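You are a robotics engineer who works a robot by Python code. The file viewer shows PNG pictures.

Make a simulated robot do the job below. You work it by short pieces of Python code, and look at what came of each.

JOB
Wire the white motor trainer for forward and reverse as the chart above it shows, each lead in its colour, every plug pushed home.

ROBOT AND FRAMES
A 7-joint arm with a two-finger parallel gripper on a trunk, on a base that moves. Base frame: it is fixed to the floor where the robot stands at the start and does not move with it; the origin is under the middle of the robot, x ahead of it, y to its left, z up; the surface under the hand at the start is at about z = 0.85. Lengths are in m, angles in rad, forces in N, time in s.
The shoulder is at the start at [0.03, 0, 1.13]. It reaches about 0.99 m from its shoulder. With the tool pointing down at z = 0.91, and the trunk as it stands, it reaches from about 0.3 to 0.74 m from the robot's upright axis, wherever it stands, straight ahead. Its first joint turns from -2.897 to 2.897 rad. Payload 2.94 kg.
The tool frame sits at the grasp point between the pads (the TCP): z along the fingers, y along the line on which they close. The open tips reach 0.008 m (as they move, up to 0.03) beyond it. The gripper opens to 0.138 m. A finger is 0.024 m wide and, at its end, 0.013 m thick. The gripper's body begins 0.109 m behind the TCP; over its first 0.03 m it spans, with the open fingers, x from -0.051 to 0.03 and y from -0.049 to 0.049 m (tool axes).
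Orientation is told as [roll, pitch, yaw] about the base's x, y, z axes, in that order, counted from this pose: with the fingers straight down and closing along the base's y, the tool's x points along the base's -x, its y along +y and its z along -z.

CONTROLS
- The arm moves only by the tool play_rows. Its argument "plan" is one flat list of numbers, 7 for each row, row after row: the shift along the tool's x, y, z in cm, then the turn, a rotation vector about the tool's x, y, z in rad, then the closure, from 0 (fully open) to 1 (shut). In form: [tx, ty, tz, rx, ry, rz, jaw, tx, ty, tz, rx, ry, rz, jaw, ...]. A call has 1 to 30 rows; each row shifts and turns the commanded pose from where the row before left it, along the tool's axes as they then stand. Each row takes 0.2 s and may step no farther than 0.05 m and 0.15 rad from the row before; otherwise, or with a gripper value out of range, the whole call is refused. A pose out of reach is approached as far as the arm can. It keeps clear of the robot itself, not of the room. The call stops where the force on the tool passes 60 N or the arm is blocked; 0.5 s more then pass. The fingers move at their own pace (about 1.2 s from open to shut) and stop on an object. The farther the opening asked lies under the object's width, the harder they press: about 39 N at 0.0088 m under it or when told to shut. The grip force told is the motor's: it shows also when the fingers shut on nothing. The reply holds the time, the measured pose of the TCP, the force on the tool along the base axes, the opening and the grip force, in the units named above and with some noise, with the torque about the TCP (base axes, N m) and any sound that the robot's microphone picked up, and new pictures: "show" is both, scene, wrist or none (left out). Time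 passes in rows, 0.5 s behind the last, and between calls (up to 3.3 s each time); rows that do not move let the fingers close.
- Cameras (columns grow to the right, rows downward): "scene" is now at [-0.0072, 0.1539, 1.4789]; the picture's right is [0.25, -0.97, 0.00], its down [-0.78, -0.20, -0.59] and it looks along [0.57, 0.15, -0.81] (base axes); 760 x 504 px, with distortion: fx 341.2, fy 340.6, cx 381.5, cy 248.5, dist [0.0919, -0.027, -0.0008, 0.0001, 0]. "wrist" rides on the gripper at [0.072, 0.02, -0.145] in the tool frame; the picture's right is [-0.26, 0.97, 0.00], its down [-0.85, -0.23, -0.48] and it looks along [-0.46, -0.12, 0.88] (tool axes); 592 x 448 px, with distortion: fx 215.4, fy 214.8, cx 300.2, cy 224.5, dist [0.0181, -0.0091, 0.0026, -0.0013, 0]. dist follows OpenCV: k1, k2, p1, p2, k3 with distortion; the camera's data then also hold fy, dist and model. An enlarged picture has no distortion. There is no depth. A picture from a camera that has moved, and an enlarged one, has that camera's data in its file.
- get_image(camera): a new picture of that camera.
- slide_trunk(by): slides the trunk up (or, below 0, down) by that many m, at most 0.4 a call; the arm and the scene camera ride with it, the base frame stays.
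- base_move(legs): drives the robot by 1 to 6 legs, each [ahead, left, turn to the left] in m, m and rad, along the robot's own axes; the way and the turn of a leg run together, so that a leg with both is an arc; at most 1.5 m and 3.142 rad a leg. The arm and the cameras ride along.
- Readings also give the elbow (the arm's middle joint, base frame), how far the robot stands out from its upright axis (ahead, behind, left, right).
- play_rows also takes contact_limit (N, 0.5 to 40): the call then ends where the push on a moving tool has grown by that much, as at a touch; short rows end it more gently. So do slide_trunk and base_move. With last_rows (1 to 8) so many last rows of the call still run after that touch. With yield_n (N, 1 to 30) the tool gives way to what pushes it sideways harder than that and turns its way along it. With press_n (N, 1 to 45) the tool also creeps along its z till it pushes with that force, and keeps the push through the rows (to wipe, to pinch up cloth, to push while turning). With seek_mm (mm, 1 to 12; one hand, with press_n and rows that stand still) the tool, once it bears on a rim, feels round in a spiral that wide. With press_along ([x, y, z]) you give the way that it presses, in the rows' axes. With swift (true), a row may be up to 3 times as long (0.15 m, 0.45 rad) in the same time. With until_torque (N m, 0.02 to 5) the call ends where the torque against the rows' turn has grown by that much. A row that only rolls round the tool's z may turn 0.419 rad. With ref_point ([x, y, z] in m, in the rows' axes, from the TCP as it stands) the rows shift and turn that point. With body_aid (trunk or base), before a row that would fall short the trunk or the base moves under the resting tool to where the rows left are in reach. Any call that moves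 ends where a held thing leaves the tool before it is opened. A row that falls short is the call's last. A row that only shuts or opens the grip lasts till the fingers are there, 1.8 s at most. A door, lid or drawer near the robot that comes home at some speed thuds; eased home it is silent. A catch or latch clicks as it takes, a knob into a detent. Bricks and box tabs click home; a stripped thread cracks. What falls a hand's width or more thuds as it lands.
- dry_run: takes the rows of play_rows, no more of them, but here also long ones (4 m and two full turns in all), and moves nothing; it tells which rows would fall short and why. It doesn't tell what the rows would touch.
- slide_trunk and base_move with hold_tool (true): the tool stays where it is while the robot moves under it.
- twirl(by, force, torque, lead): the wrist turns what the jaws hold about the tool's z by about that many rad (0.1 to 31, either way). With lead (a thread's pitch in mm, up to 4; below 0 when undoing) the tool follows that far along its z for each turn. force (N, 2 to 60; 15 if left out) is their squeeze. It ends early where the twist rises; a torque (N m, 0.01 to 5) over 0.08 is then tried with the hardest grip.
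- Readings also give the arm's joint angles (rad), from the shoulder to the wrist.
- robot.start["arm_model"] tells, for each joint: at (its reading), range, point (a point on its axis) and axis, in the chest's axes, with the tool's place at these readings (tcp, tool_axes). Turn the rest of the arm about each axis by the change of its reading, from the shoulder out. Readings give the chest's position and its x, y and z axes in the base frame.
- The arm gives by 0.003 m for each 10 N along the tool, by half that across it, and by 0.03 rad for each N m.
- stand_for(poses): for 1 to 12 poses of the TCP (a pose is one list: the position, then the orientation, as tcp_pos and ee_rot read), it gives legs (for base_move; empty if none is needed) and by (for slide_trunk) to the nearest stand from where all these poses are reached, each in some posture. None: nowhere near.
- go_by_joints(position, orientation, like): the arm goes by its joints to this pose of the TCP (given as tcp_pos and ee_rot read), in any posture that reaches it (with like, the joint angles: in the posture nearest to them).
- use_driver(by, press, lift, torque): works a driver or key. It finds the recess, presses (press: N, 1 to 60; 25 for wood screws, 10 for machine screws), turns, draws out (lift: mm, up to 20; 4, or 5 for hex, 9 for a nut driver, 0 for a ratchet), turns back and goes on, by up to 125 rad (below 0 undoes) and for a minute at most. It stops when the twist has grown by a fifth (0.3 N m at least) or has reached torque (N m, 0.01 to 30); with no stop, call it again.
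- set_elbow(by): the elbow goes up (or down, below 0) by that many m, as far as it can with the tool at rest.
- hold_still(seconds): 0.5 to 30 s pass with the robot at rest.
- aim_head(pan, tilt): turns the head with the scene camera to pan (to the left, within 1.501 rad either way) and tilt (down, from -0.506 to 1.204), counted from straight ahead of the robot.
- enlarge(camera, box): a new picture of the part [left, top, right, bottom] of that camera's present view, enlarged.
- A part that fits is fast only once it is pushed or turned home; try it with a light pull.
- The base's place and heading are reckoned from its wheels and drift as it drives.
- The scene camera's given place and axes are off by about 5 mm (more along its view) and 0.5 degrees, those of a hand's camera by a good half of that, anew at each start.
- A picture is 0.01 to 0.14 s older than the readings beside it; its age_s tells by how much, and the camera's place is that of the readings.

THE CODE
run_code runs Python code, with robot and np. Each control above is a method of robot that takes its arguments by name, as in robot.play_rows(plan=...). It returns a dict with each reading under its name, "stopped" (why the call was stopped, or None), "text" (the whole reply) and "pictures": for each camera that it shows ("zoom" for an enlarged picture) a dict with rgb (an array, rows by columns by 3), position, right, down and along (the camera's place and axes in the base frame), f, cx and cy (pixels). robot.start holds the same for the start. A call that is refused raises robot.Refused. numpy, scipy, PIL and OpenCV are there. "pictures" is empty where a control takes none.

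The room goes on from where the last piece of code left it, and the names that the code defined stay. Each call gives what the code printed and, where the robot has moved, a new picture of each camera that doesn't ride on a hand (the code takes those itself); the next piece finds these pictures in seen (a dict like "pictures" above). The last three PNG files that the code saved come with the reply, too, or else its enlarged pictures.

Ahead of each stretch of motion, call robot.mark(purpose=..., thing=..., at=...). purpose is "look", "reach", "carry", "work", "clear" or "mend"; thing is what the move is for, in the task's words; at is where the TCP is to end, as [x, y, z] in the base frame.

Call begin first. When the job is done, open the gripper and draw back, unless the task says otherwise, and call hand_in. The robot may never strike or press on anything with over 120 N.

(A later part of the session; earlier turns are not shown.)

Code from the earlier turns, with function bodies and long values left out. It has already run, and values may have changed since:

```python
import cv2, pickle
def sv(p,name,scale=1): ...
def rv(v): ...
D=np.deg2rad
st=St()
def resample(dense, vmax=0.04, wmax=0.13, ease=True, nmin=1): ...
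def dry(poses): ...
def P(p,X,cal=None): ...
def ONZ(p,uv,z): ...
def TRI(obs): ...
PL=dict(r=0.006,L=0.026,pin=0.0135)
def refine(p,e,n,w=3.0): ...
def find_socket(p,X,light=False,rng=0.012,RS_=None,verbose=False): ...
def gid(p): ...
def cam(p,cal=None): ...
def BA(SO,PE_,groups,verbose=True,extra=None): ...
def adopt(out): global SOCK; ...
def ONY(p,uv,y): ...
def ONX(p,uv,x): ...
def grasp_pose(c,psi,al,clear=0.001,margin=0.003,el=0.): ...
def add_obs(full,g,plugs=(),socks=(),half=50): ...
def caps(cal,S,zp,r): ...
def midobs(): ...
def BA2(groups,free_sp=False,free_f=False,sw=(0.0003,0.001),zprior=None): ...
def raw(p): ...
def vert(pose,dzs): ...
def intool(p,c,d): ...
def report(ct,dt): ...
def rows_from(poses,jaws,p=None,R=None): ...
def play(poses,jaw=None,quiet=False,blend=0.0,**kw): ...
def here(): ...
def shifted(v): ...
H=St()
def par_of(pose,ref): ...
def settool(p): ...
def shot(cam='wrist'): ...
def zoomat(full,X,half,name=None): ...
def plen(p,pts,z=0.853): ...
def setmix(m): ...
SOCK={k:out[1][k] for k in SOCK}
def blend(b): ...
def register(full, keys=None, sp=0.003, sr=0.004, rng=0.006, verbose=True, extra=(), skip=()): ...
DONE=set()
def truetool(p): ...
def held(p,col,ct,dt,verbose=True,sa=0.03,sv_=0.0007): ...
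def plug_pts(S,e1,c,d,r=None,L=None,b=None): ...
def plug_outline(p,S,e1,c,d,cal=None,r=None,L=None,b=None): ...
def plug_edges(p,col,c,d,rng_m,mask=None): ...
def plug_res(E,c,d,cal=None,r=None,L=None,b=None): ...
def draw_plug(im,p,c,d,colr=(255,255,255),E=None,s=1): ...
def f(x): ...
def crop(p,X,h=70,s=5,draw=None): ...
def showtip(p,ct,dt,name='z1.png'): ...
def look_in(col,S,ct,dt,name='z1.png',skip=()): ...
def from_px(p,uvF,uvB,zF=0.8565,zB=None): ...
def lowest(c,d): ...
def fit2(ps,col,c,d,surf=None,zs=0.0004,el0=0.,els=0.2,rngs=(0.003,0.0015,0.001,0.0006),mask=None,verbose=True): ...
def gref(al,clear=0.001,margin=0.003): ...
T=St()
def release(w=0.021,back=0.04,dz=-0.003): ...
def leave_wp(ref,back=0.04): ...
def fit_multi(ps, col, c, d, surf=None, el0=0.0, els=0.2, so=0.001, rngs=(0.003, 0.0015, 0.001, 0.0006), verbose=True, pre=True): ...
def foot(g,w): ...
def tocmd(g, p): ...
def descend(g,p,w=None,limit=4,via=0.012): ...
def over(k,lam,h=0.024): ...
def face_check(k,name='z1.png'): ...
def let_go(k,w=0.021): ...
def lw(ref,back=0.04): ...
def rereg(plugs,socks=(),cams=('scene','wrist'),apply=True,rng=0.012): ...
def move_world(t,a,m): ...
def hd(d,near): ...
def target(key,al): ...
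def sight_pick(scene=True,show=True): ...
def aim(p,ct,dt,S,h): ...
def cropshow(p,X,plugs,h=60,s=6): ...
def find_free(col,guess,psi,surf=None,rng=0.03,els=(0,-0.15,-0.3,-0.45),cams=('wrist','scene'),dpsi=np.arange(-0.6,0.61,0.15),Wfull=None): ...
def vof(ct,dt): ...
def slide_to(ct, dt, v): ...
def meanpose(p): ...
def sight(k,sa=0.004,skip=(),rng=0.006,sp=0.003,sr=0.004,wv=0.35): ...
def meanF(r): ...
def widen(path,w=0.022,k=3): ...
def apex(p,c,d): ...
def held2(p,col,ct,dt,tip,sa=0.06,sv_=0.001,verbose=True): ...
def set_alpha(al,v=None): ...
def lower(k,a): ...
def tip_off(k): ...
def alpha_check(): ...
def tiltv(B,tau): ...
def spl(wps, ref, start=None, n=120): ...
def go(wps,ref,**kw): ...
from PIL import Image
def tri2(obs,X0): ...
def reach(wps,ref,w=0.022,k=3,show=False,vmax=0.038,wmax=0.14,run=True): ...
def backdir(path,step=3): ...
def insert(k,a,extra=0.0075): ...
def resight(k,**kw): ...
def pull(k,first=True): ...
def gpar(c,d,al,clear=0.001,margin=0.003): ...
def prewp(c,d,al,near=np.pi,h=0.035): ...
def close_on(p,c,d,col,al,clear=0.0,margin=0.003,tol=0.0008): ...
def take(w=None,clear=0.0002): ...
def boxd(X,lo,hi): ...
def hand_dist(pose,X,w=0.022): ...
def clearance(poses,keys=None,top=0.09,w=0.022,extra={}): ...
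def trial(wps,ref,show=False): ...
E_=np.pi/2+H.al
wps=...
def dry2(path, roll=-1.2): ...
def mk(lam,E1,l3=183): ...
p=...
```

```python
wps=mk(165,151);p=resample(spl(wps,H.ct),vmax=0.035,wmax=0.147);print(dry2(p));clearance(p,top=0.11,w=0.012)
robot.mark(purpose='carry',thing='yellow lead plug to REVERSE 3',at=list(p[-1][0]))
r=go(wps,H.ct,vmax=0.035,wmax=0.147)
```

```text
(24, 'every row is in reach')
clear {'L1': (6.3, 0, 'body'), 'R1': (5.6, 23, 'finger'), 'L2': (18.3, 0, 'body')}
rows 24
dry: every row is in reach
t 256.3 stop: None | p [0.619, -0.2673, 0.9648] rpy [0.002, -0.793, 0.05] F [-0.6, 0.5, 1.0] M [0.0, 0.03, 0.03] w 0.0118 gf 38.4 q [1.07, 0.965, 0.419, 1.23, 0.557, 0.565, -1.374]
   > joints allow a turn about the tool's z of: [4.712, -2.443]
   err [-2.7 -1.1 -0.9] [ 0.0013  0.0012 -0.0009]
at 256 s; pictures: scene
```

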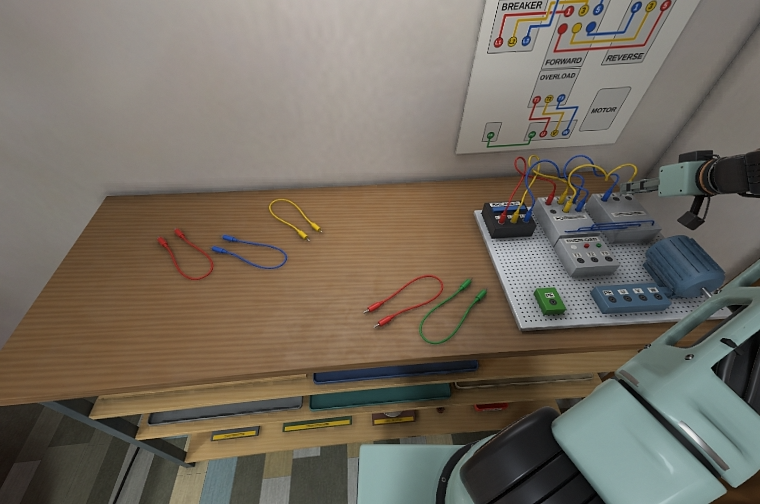

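```python
a=sight('R3',wv=0.15)
def side_check(k,keys=None):
    S=shot('scene');zs=zoomat(S,SOCK[k]+[0,0.01,0.01],63);register(S,keys=keys,extra=[zs],verbose=False);tp,tR=truetool(H.z)
    uv=P(zs,SOCK[k]+[0,0,0.008])[0];x0,y0=int(uv[0]-60),int(uv[1]-50);cr=cv2.resize(zs['rgb'][y0:y0+100,x0:x0+120],None,fx=8,fy=8,interpolation=cv2.INTER_CUBIC).copy();v0=vof(H.c2,H.d2)[0]
    for dv,col in ((-0.002,(255,0,0)),(0,(0,255,0)),(0.002,(0,128,255))):
        c=slide_to(H.c2,H.d2,v0+dv);u=P(zs,tp+tR@(c+H.d2*PL['pin']))[0];cv2.circle(cr,(int((u[0]-x0+0.5)*8),int((u[1]-y0+0.5)*8)),3,col,-1)
    Image.fromarray(cr).save('z2.png');print('v',v0)
side_check('R3',['R3','R5','F1b','T1','T2','T3'])
```

```text
reg [-0.91 -0.07 -0.26 -0.46  0.17 -2.23] sd [0.7  0.72 0.41 3.68 2.96 1.45]
    {'F1b': [-0.0, -0.0], 'R3': [0.0, -0.0], 'R5': [-0.0, 0.0]}
held n 21 moved [ 0.08  0.95 -0.27] tool c [ 7.0577 -0.4675 39.8074] alpha 45.5 dy -0.016 | axis over C1 5.6 face past C2 4.1
v grasp 5.4 now 5.6; sideways slip 0.93
tip-socket [-2.4  -1.71  9.64] tilt [0.005 0.001 0.   ]
v 0.005437209277186541
at 256 s; pictures: z1.png, w.png, z2.png
```

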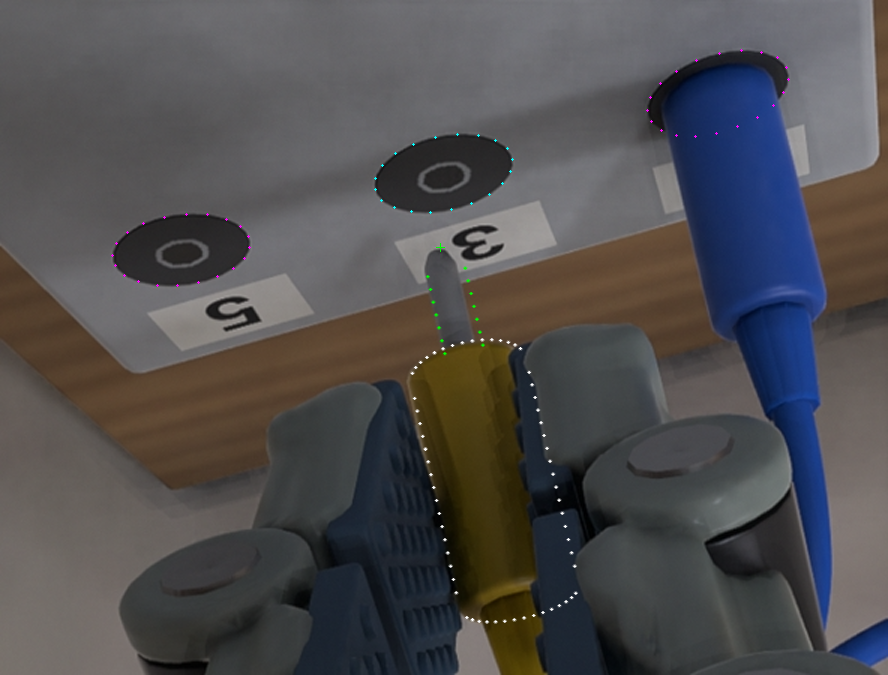

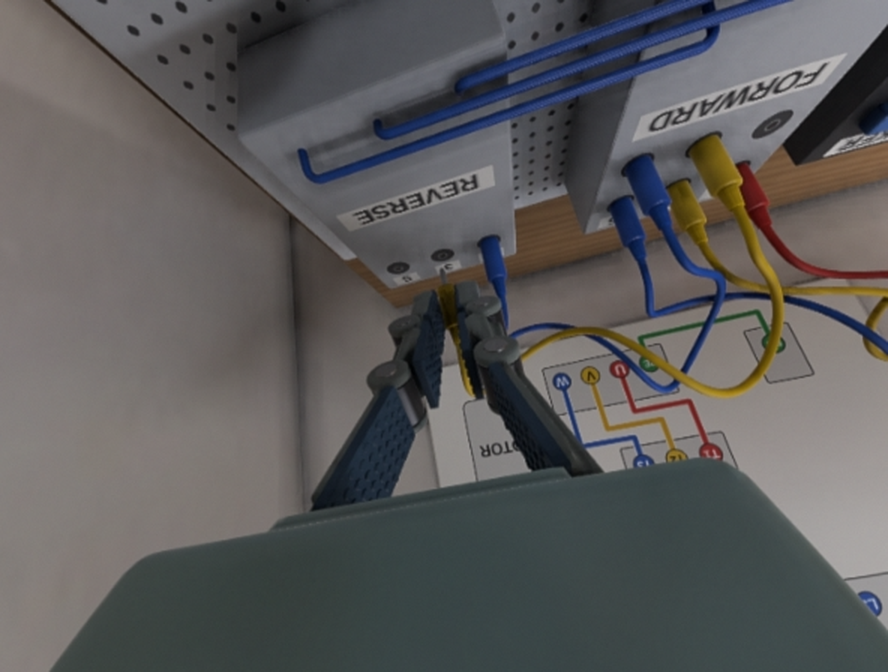

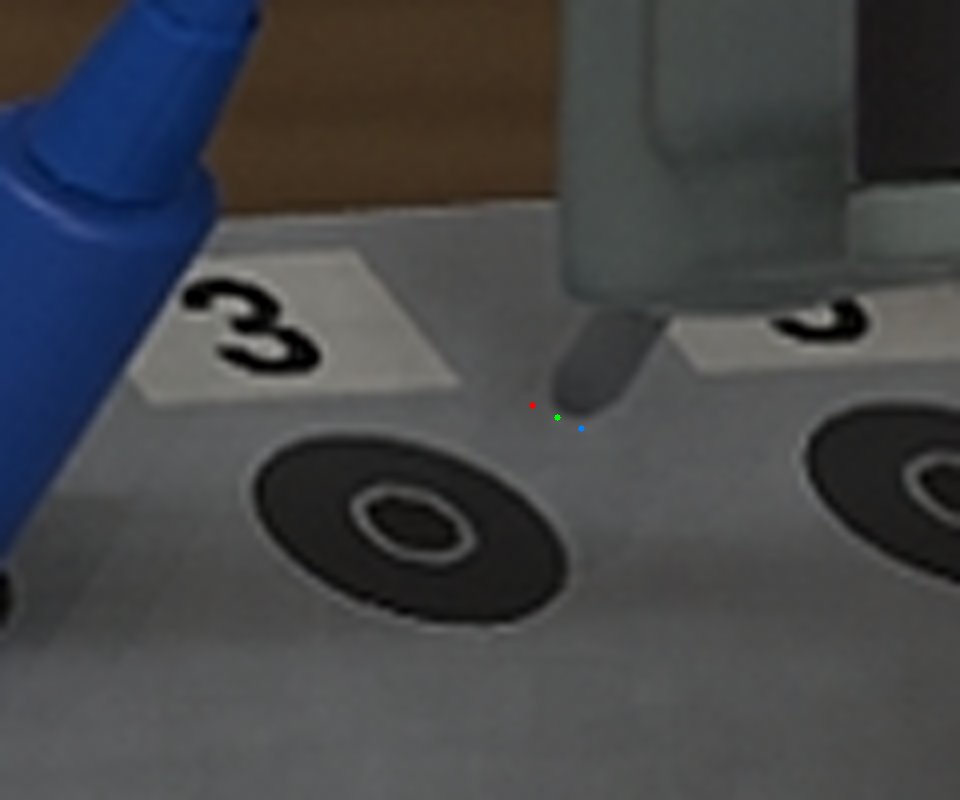

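```python
H.c2=slide_to(H.c2,H.d2,0.0058);H.c2[1]-=0.0001;H.ct=H.c2.copy();H.dt=H.d2.copy();a=aim(H.z,H.c2,H.d2,SOCK['R3'],0.002)
lower('R3',a);a=resight('R3')
```

```text
tip-socket [-2.76 -1.79  9.82] tilt [0.005 0.001 0.   ]
t 256.9 stop: None | p [0.6222, -0.2654, 0.9571] rpy [0.004, -0.793, 0.05] F [-0.2, -0.2, -0.2] M [-0.02, 0.0, 0.0] w 0.0118 gf 39.0 q [1.065, 0.977, 0.421, 1.227, 0.557, 0.553, -1.375]
   > joints allow a turn about the tool's z of: [4.712, -2.443]
   err [-2.3 -0.8 -1.8] [-0.0026  0.      0.0005]
reg [-1.96  0.38 -0.16 -0.46 -0.5  -1.43] sd [0.68 0.7  0.39 3.67 2.93 1.41]
    {'F1b': [-0.0, -0.0], 'R3': [0.0, -0.0], 'R5': [-0.0, 0.0]}
tip-socket [0.78 0.71 3.28] tilt [0.004 0.001 0.   ]
at 257 s; pictures: scene, z1.png
```

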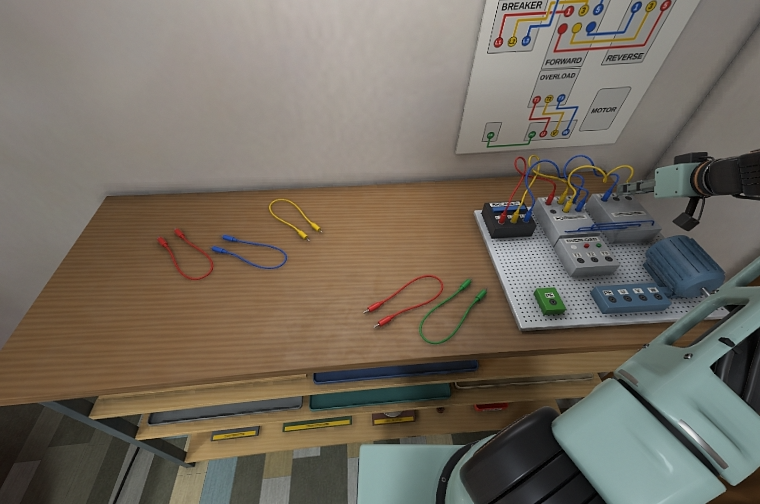

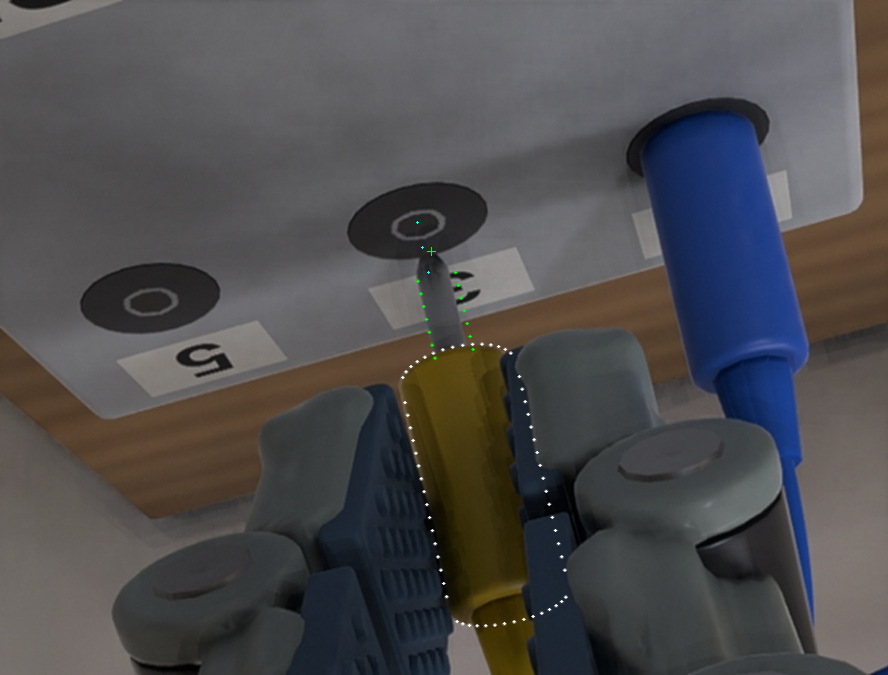

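```python
ok=insert('R3',a);print(ok,H.snap)
if H.snap: print(pull('R3'))
```

```text
t 258.2 stop: None | p [0.6228, -0.2679, 0.9504] rpy [0.013, -0.796, 0.041] F [-0.1, -1.0, 1.9] M [-0.02, -0.03, 0.03] w 0.0118 gf 38.7 q [1.07, 0.995, 0.428, 1.223, 0.559, 0.553, -1.386]
   > joints allow a turn about the tool's z of: [4.712, -2.443]
   err [-0.9 -2.4  0.7] [-0.0002 -0.0033 -0.0021]
t 259.9 stop: None | p [0.6235, -0.2662, 0.9405] rpy [0.014, -0.807, 0.038] F [-4.1, 0.9, 11.2] M [0.06, -0.16, 0.06] w 0.0118 gf 39.1 q [1.079, 1.021, 0.443, 1.22, 0.564, 0.531, -1.408]
   > joints allow a turn about the tool's z of: [4.712, -2.443]
   > heard: snap
   err [-1.2 -0.7  6.3] [ 0.0009 -0.0143 -0.0044]
held n 24 moved [-0.31 -0.26  2.06] tool c [ 6.8029 -0.8063 41.7035] alpha 45.5 dy -0.023 | axis over C1 4.1 face past C2 5.2
face-socket [ 2.85  0.09 -1.1 ]
True True
t 260.8 stop: None | p [0.6238, -0.2661, 0.9407] rpy [0.01, -0.795, 0.038] F [-0.9, -2.6, -0.7] M [-0.09, -0.06, -0.04] w 0.0118 gf 39.1 q [1.07, 1.009, 0.433, 1.225, 0.559, 0.532, -1.395]
   > mean force: [-1.05, -2.71, -0.12]
   > joints allow a turn about the tool's z of: [4.712, -2.443]
   err [-0.9 -0.6 -2.2] [-0.0024 -0.0024 -0.0072]
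t 261.5 stop: None | p [0.6238, -0.266, 0.9408] rpy [0.01, -0.795, 0.04] F [-1.6, -3.5, -2.3] M [-0.07, 0.0, -0.05] w 0.0118 gf 39.0 q [1.068, 1.009, 0.429, 1.225, 0.557, 0.534, -1.391]
   > mean force: [-0.92, -3.22, -1.98]
   > joints allow a turn about the tool's z of: [4.712, -2.443]
   err [-0.9 -0.5 -3.5] [-0.0024 -0.0024 -0.0052]
held n 24 moved [-0.5  -0.36  2.66] tool c [ 6.6098 -0.9121 42.3041] alpha 45.4 dy -0.021 | axis over C1 3.6 face past C2 5.5
face-socket [ 3.35  0.1  -1.4 ]
(np.True_, array([-0.92, -3.22, -1.98]))
at 262 s; pictures: scene, z1.png
```

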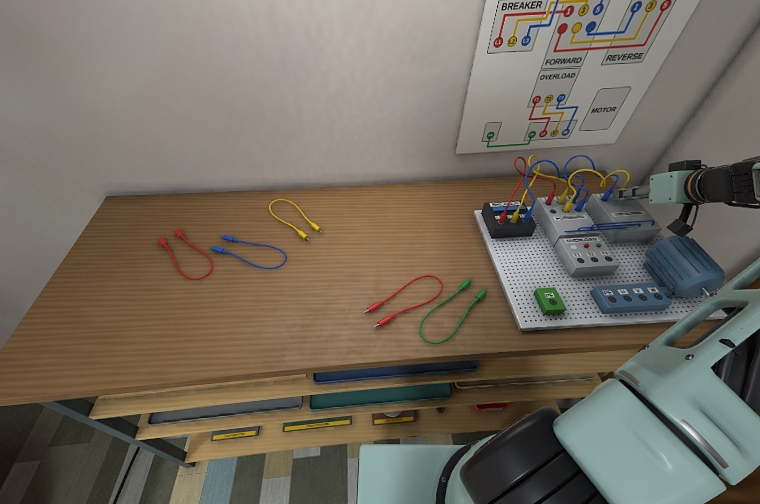

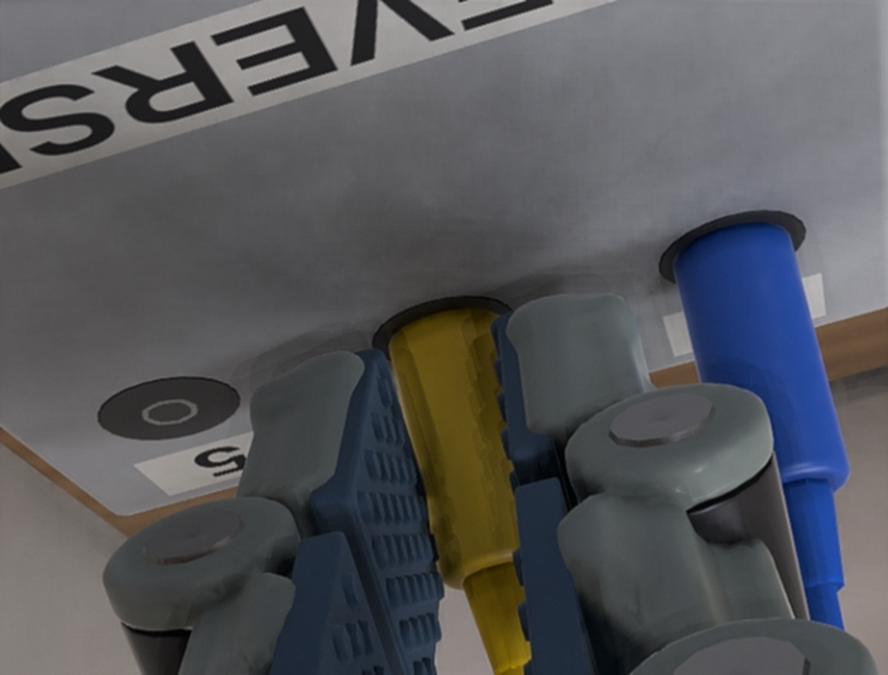

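```python
ref=target('Rb1',45)
def mk(): return [lw(ref,0.055),[0.525,-0.20,1.02,D(176),D(120)],[0.445,0.04,1.025,D(148),D(86)],[0.378,0.285,0.945,D(127),D(56)],prewp(T.c,T.d,T.al,D(120))]
p=trial(mk(),ref);clearance(p[2:],keys=list(DONE)+['R3'],top=0.14)
if dry(p)['text'].startswith('every'):
    let_go('R3',0.0175)
    robot.mark(purpose='reach',thing='red lead plug',at=list(p[-1][0]-[0,0,0.035]))
    r=reach(mk(),ref,wmax=0.147,k=3,vmax=0.042)
```

```text
rows 22 dry: every row is in reach
clear {}
dry: every row is in reach
rows 20
dry: every row is in reach
t 266.7 stop: None | p [0.3712, 0.3175, 0.9158] rpy [0.002, 0.793, -0.98] F [0.8, -0.4, -0.4] M [0.02, -0.01, 0.03] w 0.0223 gf 0.0 q [0.197, 0.696, 0.182, 1.904, 0.562, 1.133, 0.552]
   > joints allow a turn about the tool's z of: [2.793, -4.887]
   err [-2.5 -0.2  0.9] [0.0034 0.0006 0.0036]
at 267 s; pictures: scene
```

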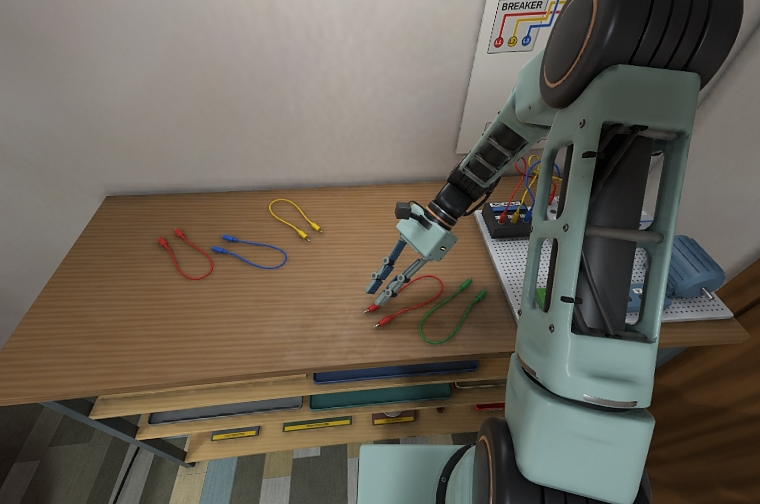

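```python
sight_pick(scene=False);print(T.c1,T.d1)
```

```text
coarse [-0.6  1.   0. ] 0.91
plug [0.3554 0.3456 0.8568] psi 123.0 el 0.1 low 0.8507 [(48, 0.38)] off [[-0.0, -0.0, 0.5]]
[0.3554 0.3456 0.8573] [-0.5449  0.8385  0.0023]
at 267 s; pictures: z1.png, w.png
```

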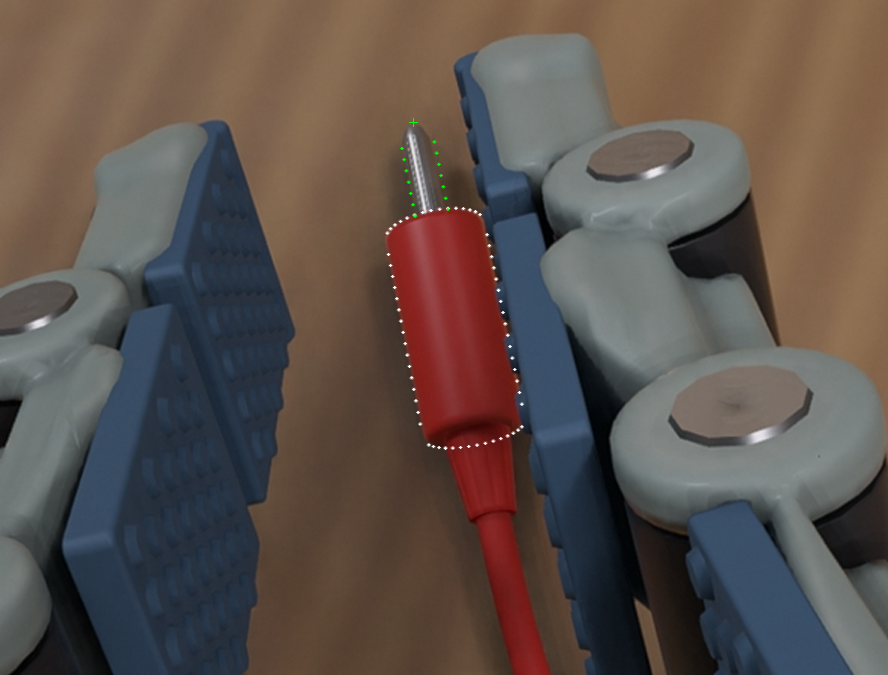

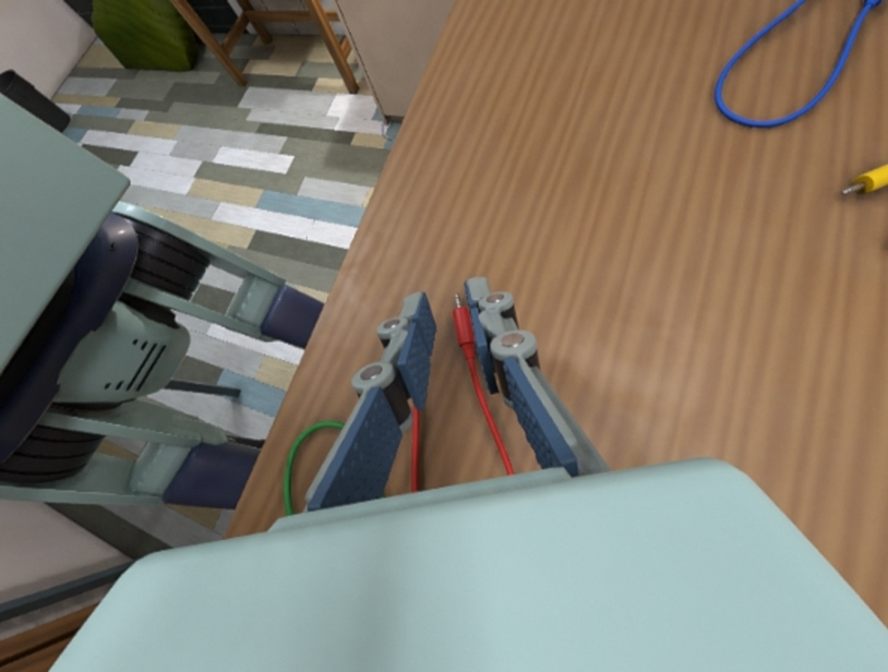

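```python
robot.mark(purpose='reach',thing='red lead plug',at=list(T.g[0]))
if take():
    alpha_check();blend(0.4);E_=np.pi/2+H.al
    wps=[[0.362,0.337,0.895,D(124),D(48)],[0.40,0.295,1.04,D(136),D(69)],[0.45,0.24,1.165,D(160),D(100),*tiltv(60,8)],[0.50,0.165,1.19,D(180),D(125),*tiltv(92,21)],[0.525,0.115,1.19,D(188),E_-D(2),*tiltv(114,25)]]
    p=go(wps,H.ct,show=True,run=False,vmax=0.034,wmax=0.13);backdir(p)
```

```text
t 268.8 stop: None | p [0.3735, 0.3189, 0.8804] rpy [0.006, 0.785, -0.993] F [0.0, -0.1, 0.2] M [-0.02, -0.03, -0.01] w 0.0223 gf 0.1 q [0.197, 0.77, 0.178, 1.899, 0.576, 1.063, 0.518]
   > joints allow a turn about the tool's z of: [2.793, -4.887]
   err [-1.7  0.9  0.5] [ 0.0028 -0.0008  0.0033]
plug [0.3557 0.3447 0.8575] psi 123.7 el 0.1 low 0.8514 [(48, 0.22)]
tool c [ 5.8089 -0.8619 39.8903] alpha 45.1 dy -0.013 | axis over C1 4.9 face past C2 3.3
trim [-0.7 -0.1 -0.9]
t 269.7 stop: None | p [0.3732, 0.3176, 0.8783] rpy [0.006, 0.785, -0.993] F [0.1, -0.2, 0.8] M [0.03, 0.01, 0.0] w 0.0119 gf 39.1 q [0.195, 0.771, 0.178, 1.899, 0.576, 1.059, 0.517]
   > joints allow a turn about the tool's z of: [2.793, -4.887]
   err [-1.3 -0.3 -0.7] [ 0.0028 -0.0008  0.0033]
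held n 24 moved [ 0.45 -0.48 -1.07] tool c [ 6.7    -0.4767 37.9457] alpha 45.1 dy -0.023 | axis over C1 6.9 face past C2 2.6
held n 24 moved [ 0.12  0.05 -0.31] tool c [ 6.8199 -0.427  37.6395] alpha 45.1 dy -0.022 | axis over C1 7.2 face past C2 2.4
v by size 7.2 by height 6.1 -> 6.4
apex 13.7 grad 0.95 alpha 45.1 -> 44.6
rows 21
[0.18 0.72 0.16 1.9  0.57 1.09 0.54] e0.0000 elb [0.27 0.14 1.38] wr [0.479 0.158 1.094]
[0.09 0.48 0.11 1.84 0.43 1.23 0.69] e0.0000 elb [0.21 0.17 1.43] wr [0.488 0.18  1.218]
[-0.02  0.31  0.08  1.71  0.22  1.36  0.76] e0.0000 elb [0.15 0.19 1.46] wr [0.483 0.219 1.342]
[-0.13  0.21  0.08  1.56 -0.03  1.46  0.74] e0.0000 elb [0.12 0.2  1.47] wr [0.46  0.272 1.439]
[-0.2   0.09  0.09  1.62 -0.26  1.35  0.61] e0.0000 elb [0.08 0.2  1.49] wr [0.414 0.296 1.471]
[-0.22 -0.06  0.09  1.84 -0.49  1.07  0.53] e0.0000 elb [0.02 0.19 1.49] wr [0.357 0.292 1.453]
[-0.13 -0.23  0.01  2.12 -0.64  0.59  0.34] e0.0000 elb [-0.03  0.18  1.49] wr [0.304 0.222 1.408]
[-0.03 -0.27 -0.06  2.26 -0.65  0.26  0.21] e0.0000 elb [-0.05  0.18  1.49] wr [0.282 0.171 1.375]
dry: every row is in reach
[0.359 0.341 0.874] B 305 tilt 89 tool z [-0.38  0.58 -0.72]
[0.377 0.319 0.963] B 310 tilt 79 tool z [-0.34  0.43 -0.83]
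[0.403 0.291 1.05 ] B 319 tilt 64 tool z [-0.24  0.22 -0.95]
[0.43  0.264 1.13 ] B 336 tilt 48 tool z [-0.08 -0.04 -1.  ]
[0.456 0.232 1.17 ] B 359 tilt 34 tool z [ 0.16 -0.21 -0.97]
[0.482 0.195 1.186] B 37 tilt 25 tool z [ 0.42 -0.31 -0.85]
[0.512 0.143 1.19 ] B 85 tilt 24 tool z [ 0.68 -0.24 -0.69]
[0.525 0.115 1.19 ] B 109 tilt 26 tool z [ 0.79 -0.17 -0.58]
at 270 s; pictures: scene, z1.png
```

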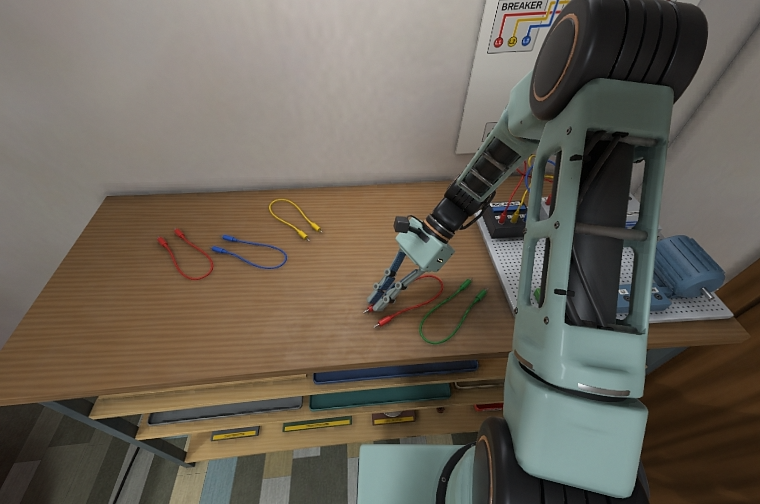

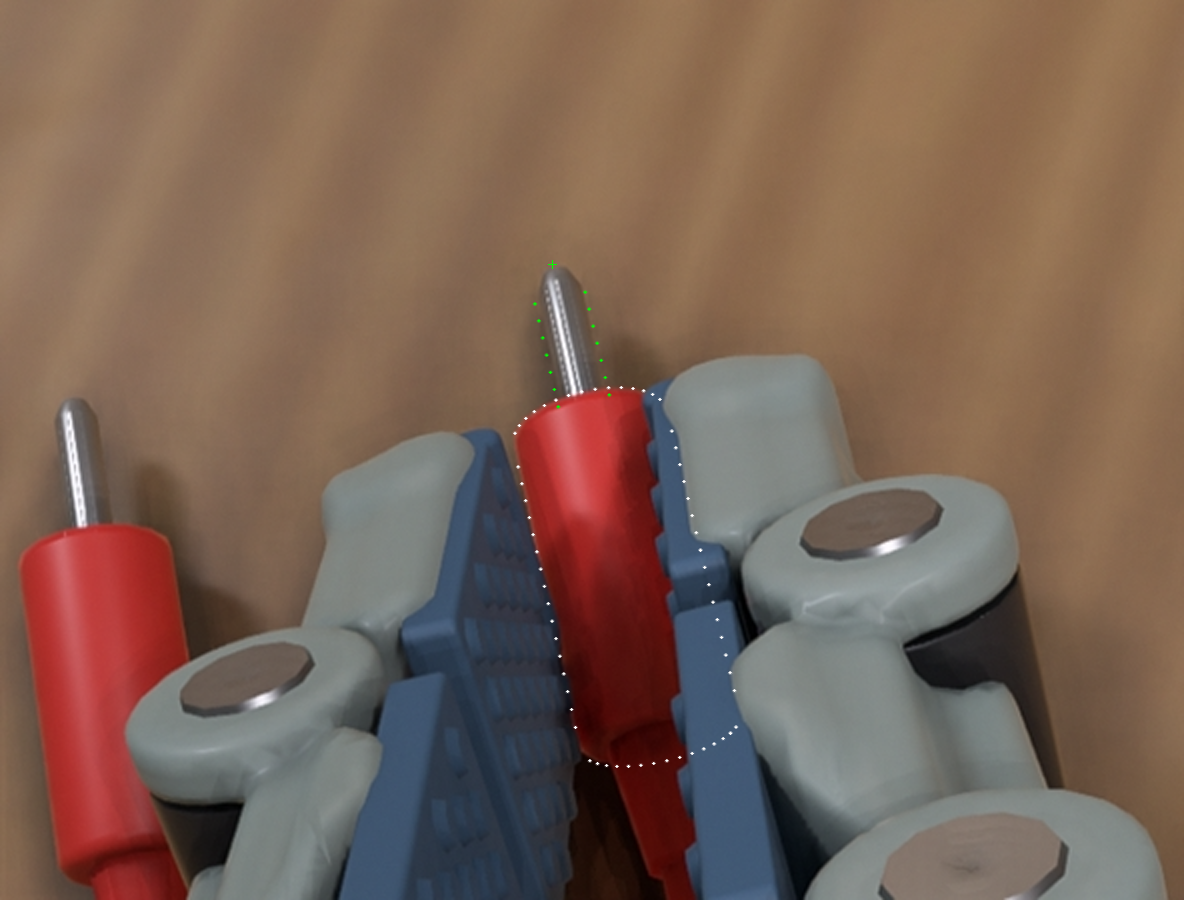

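```python
H.ct=slide_to(H.ct,H.dt,0.006)
robot.mark(purpose='carry',thing='red lead to FORWARD 1 (near row)',at=list(SOCK['F1b']+[-0.025,-0.008,0.055]))
r=go(wps,H.ct,vmax=0.034,wmax=0.13)
```

```text
rows 21
dry: every row is in reach
t 275.6 stop: None | p [0.4958, 0.1251, 1.2165] rpy [-0.604, -0.788, 0.566] F [-0.7, -0.3, -0.3] M [-0.01, 0.02, 0.03] w 0.0119 gf 38.4 q [1.782, 0.691, 2.197, 2.269, -1.494, 0.89, 0.803]
   > joints allow a turn about the tool's z of: [2.443, -3.665]
   err [-2.1  0.5 -0.4] [ 0.0067 -0.0038  0.0006]
at 276 s; pictures: scene
```

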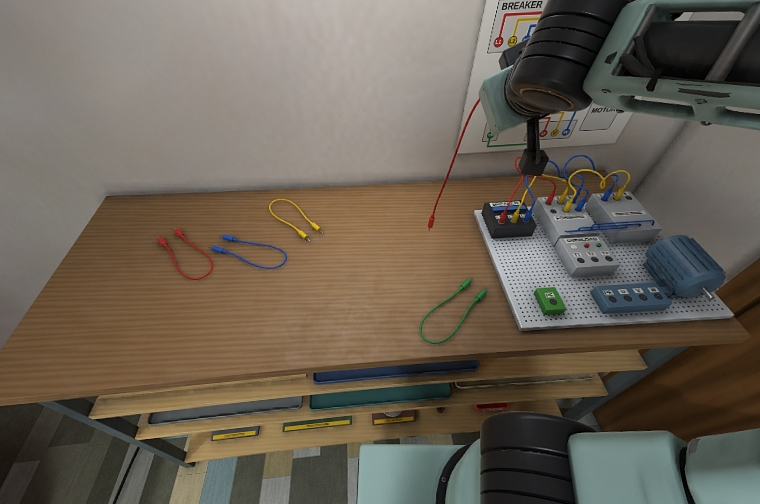

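```python
S=shot('scene');zs=zoomat(S,np.array([470.,185.]),90,'s.png');W=shot();sv(W,'w.png',1.5)
```

```text
at 279 s; pictures: s.png, w.png
```

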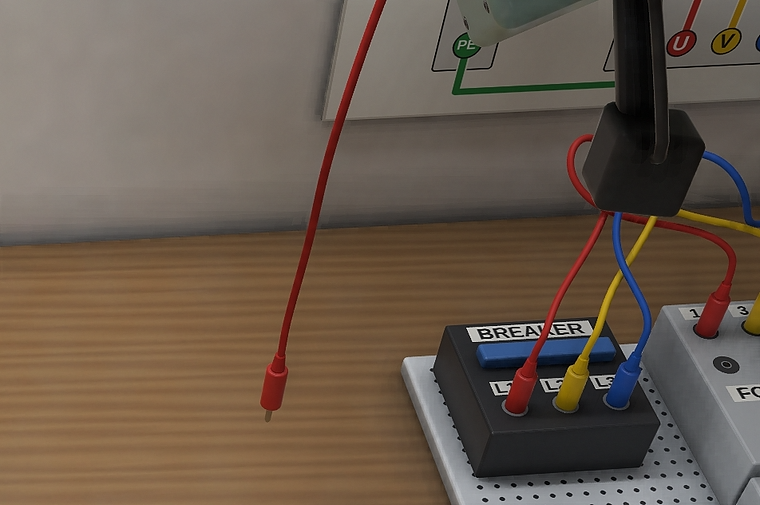

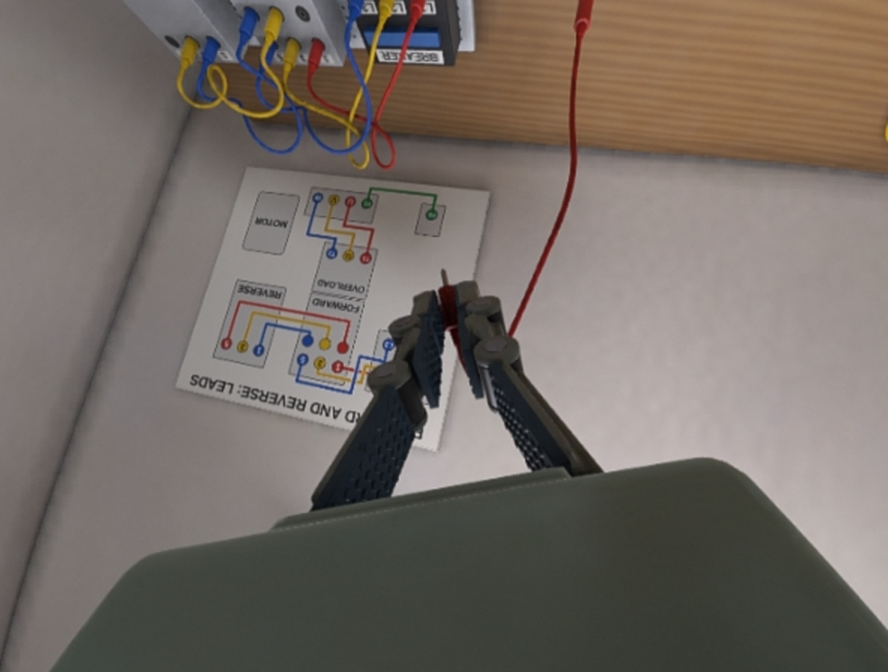

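```python
X,e=TRI([(zs,np.array([280.,357.])),(W,np.array([579.,40.])/1.5)]);print(X,e)
for zz in (0.9,0.92): print(ONZ(zs,np.array([267.,421.]),zz))
wps=[[0.505,0.105,1.14,D(187),E_-D(2),*tiltv(116,24)],[0.50,0.03,1.05,D(188),E_-D(2),*tiltv(112,22)],[0.551,-0.055,0.98,D(194),E_,*tiltv(110,14)],[0.592,-0.094,0.947,D(198),E_,*tiltv(110,4)],over('F1b',198)]
p=go(wps,H.ct,vmax=0.024,run=False);clearance(p,top=0.1,w=0.012);print(dry2(p,1.5),dry2(p,-1.5))
```

```text
[0.5668 0.1717 0.949 ] [0.0019 0.0019]
[0.5639 0.1717 0.9   ]
[0.5439 0.1768 0.92  ]
rows 18
dry: every row is in reach
clear {'L3': (17.5, 14, 'finger'), 'F1a': (18.6, 17, 'finger'), 'F3a': (20.2, 17, 'finger'), 'F3b': (5.5, 17, 'finger')}
(18, 'every row is in reach') (18, 'every row is in reach')
at 280 s; pictures: scene
```

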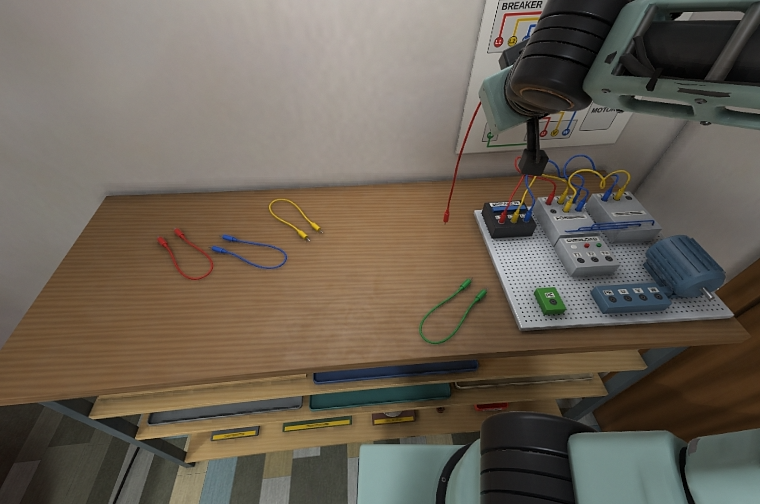

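```python
def mk(x0,dE,tau): return [[x0,0.108,1.14,D(187),E_-D(dE),*tiltv(116,tau)],[x0,0.03,1.05,D(188),E_-D(dE),*tiltv(112,tau-2)],[0.548,-0.055,0.98,D(194),E_-D(dE/2),*tiltv(110,tau/2)],[0.592,-0.094,0.947,D(198),E_,*tiltv(110,3)],over('F1b',198)]
for x0,dE,tau in ((0.505,2,24),(0.49,2,24),(0.49,6,22),(0.48,10,20),(0.49,4,16)):
    p=resample(spl(mk(x0,dE,tau),H.ct),vmax=0.024,wmax=0.14);print(x0,dE,tau,dry2(p,2.4))
```

```text
0.505 2 24 (18, 'every row is in reach')
0.49 2 24 (18, 'every row is in reach')
0.49 6 22 (18, 'every row is in reach')
0.48 10 20 (19, 'every row is in reach')
0.49 4 16 (18, 'every row is in reach')
at 280 s; pictures: scene
```

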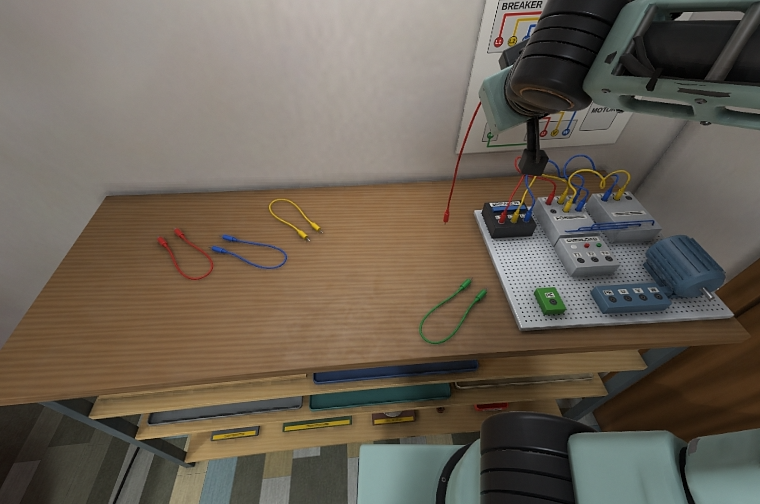

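```python
r=go(mk(0.488,5,22),H.ct,vmax=0.024)
```

```text
rows 18
dry: every row is in reach
t 283.9 stop: None | p [0.5778, -0.11, 0.9659] rpy [0.004, -0.785, 0.308] F [0.6, -0.2, -0.6] M [0.0, 0.03, 0.01] w 0.0119 gf 38.6 q [1.573, 1.382, 1.477, 1.702, -1.164, 0.693, -0.323]
   > joints allow a turn about the tool's z of: [4.887, -2.618]
   err [-1.8 -1.9  1.3] [ 0.0021  0.0026 -0.0033]
at 284 s; pictures: scene
```

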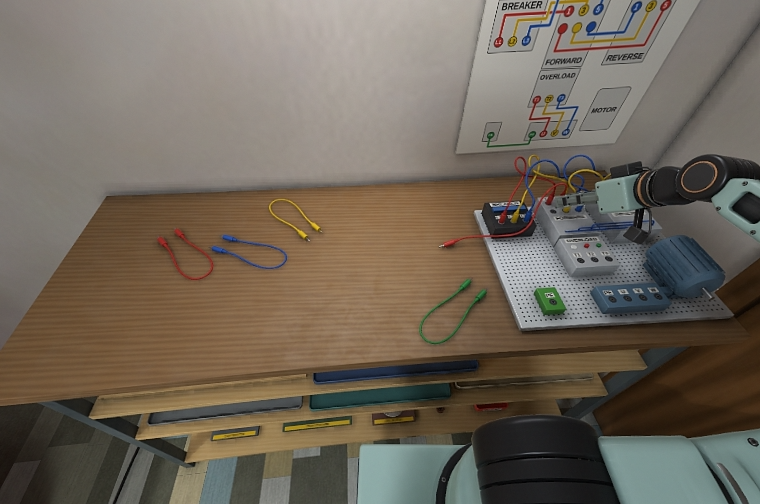

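```python
a=sight('F1b',wv=0.15)
S=shot('scene');zoomat(S,np.array([510.,205.]),90,'s.png')
```

```text
reg [ 0.33 -1.26 -1.1   0.5   0.05 -0.8 ] sd [0.77 0.86 0.76 3.86 3.62 1.1 ]
    {'F1b': [0.0, -0.0], 'R5': [-0.0, 0.0]}
held n 24 moved [-1.15 -0.76  2.63] tool c [ 5.2367 -1.3221 41.4977] alpha 45.1 dy -0.043 | axis over C1 3.3 face past C2 4.1
v grasp 6.0 now 3.3; sideways slip 0.52
tip-socket [-1.36 -2.22 12.34] tilt [0.013 0.002 0.   ]
at 285 s; pictures: z1.png, w.png, s.png
```

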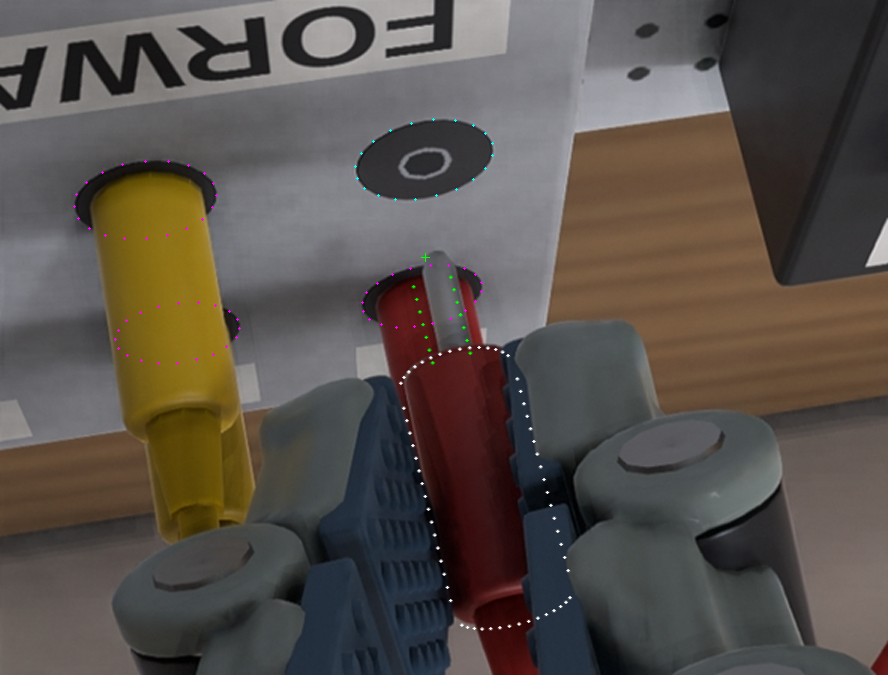

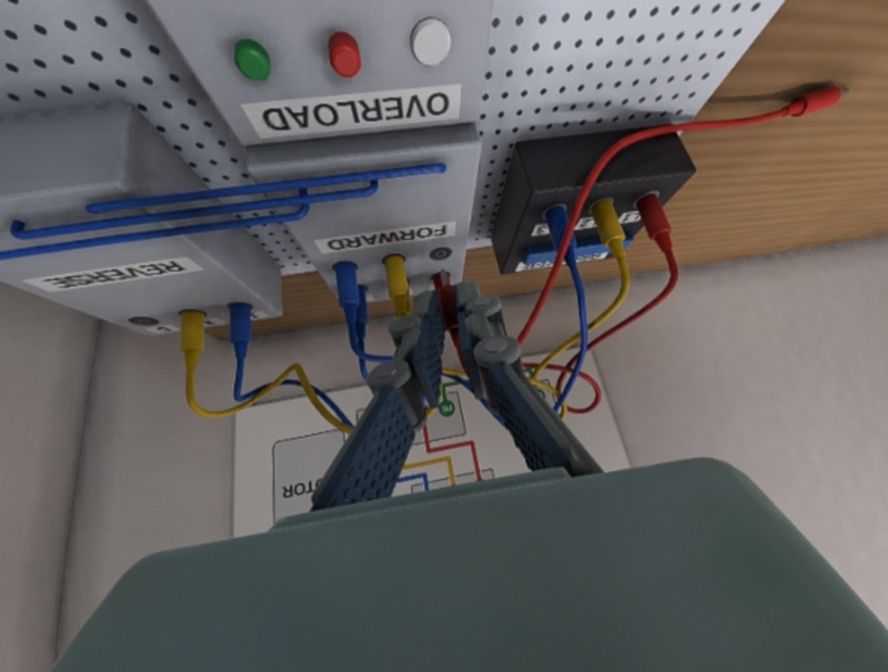

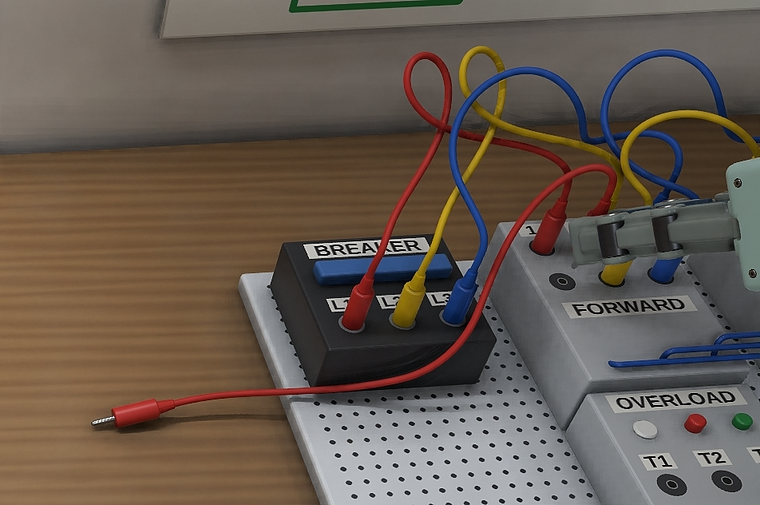

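```python
H.c2=H.ct.copy();H.d2=H.dt.copy();H.d2[1]=-0.012;H.d2/=np.linalg.norm(H.d2);H.c2[1]+=0.00015
a=resight('F1b');lower('F1b',a);a=resight('F1b')
```

```text
reg [ 0.33 -1.27 -1.1   0.5   0.05 -0.81] sd [0.77 0.86 0.76 3.86 3.62 1.1 ]
    {'F1b': [0.0, -0.0], 'R5': [-0.0, 0.0]}
tip-socket [-2.09 -1.31 12.29] tilt [ 0.004 -0.001  0.   ]
t 285.5 stop: None | p [0.5798, -0.1085, 0.9573] rpy [0.001, -0.785, 0.311] F [0.1, -0.8, -0.6] M [-0.01, -0.01, -0.02] w 0.0119 gf 38.5 q [1.567, 1.403, 1.473, 1.698, -1.19, 0.693, -0.316]
   > joints allow a turn about the tool's z of: [4.887, -2.618]
   err [-1.8 -1.5  2. ] [-0.004   0.0032 -0.0024]
reg [-0.44 -0.32 -0.9   0.12 -0.18 -1.24] sd [0.76 0.83 0.76 3.85 3.65 0.99]
    {'F1b': [-0.0, -0.0], 'R5': [-0.0, 0.0]}
tip-socket [-0.45 -1.19  2.72] tilt [ 0.004 -0.001  0.   ]
at 285 s; pictures: scene, z1.png
```

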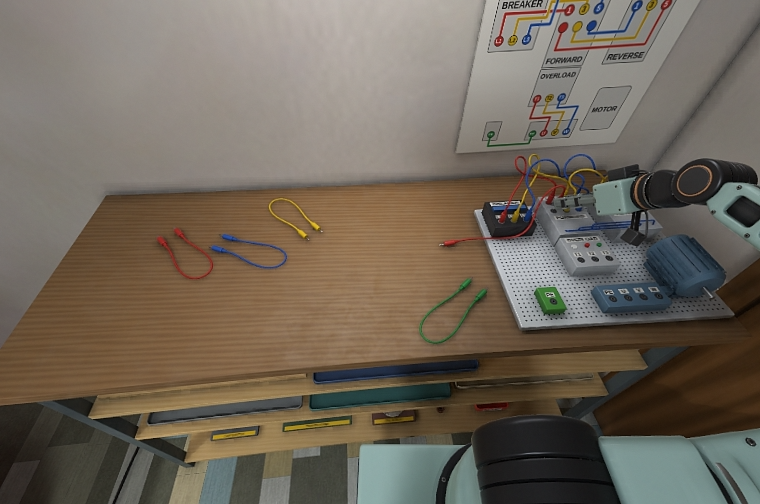

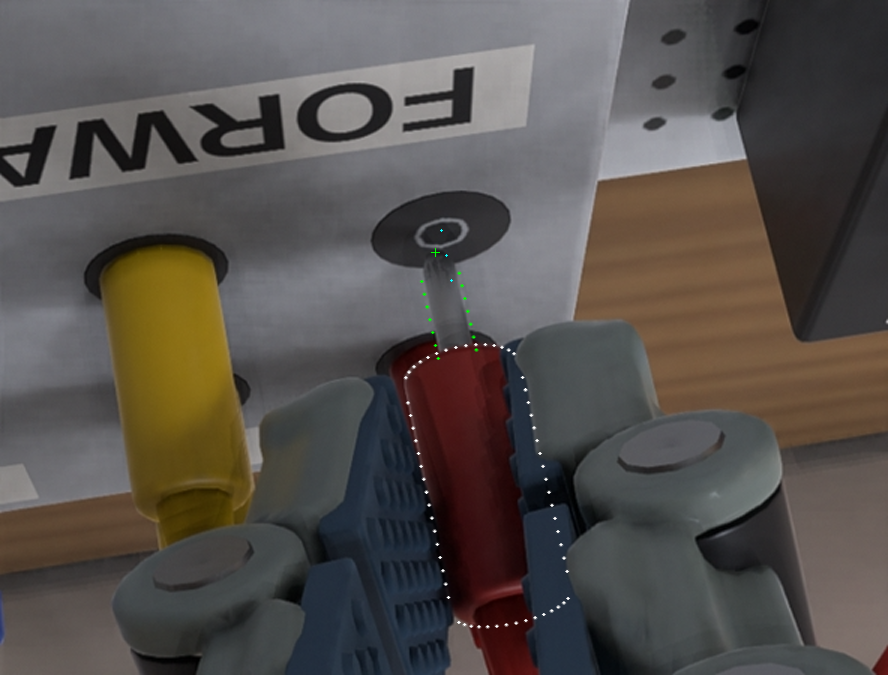

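```python
a=(a[0]+np.array([0,-0.00015,0]),a[1])
ok=insert('F1b',a);print(ok,H.snap)
if H.snap: print(pull('F1b'))
```

```text
t 286.8 stop: None | p [0.5799, -0.1071, 0.946] rpy [0.012, -0.791, 0.303] F [-2.4, -0.6, 2.0] M [0.02, -0.01, 0.01] w 0.0119 gf 38.2 q [1.566, 1.419, 1.457, 1.698, -1.196, 0.675, -0.323]
   > joints allow a turn about the tool's z of: [4.887, -2.618]
   err [-2.1 -1.  -0.5] [ 0.0007  0.0013 -0.0026]
t 288.6 stop: None | p [0.5799, -0.1082, 0.939] rpy [0.009, -0.806, 0.304] F [-5.9, -2.1, 15.0] M [0.1, -0.17, 0.07] w 0.0119 gf 39.5 q [1.567, 1.431, 1.442, 1.703, -1.206, 0.646, -0.326]
   > joints allow a turn about the tool's z of: [5.061, -2.618]
   > heard: snap
   err [-3.  -2.4  8. ] [ 0.0033 -0.0136 -0.0038]
held n 21 moved [0.27 0.22 0.16] tool c [ 6.6655 -0.1925 39.0283] alpha 45.2 dy -0.006 | axis over C1 6.1 face past C2 3.3
face-socket [0.69 0.3  0.2 ]
True True
t 289.5 stop: None | p [0.5799, -0.1083, 0.9396] rpy [0.014, -0.788, 0.303] F [-2.0, -0.5, -2.4] M [0.0, 0.05, 0.01] w 0.0119 gf 39.0 q [1.562, 1.419, 1.443, 1.696, -1.194, 0.663, -0.326]
   > mean force: [-1.63, -0.59, -1.29]
   > joints allow a turn about the tool's z of: [4.887, -2.618]
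   err [-3.  -2.5 -2. ] [ 0.0012  0.0046 -0.0012]
t 290.2 stop: None | p [0.58, -0.1081, 0.9398] rpy [0.013, -0.783, 0.301] F [-2.0, -1.8, -4.0] M [-0.07, 0.15, -0.03] w 0.0119 gf 39.1 q [1.559, 1.414, 1.442, 1.696, -1.196, 0.663, -0.321]
   > mean force: [-2.98, -1.34, -4.03]
   > joints allow a turn about the tool's z of: [4.887, -2.618]
   err [-2.9 -2.3 -2.8] [-0.001   0.0092 -0.0039]
held n 21 moved [0.35 0.23 0.22] tool c [ 6.737  -0.1791 39.0844] alpha 45.2 dy -0.005 | axis over C1 6.0 face past C2 3.4
face-socket [0.97 0.12 0.15]
(np.True_, array([-2.98, -1.34, -4.03]))
at 290 s; pictures: scene, z1.png
```

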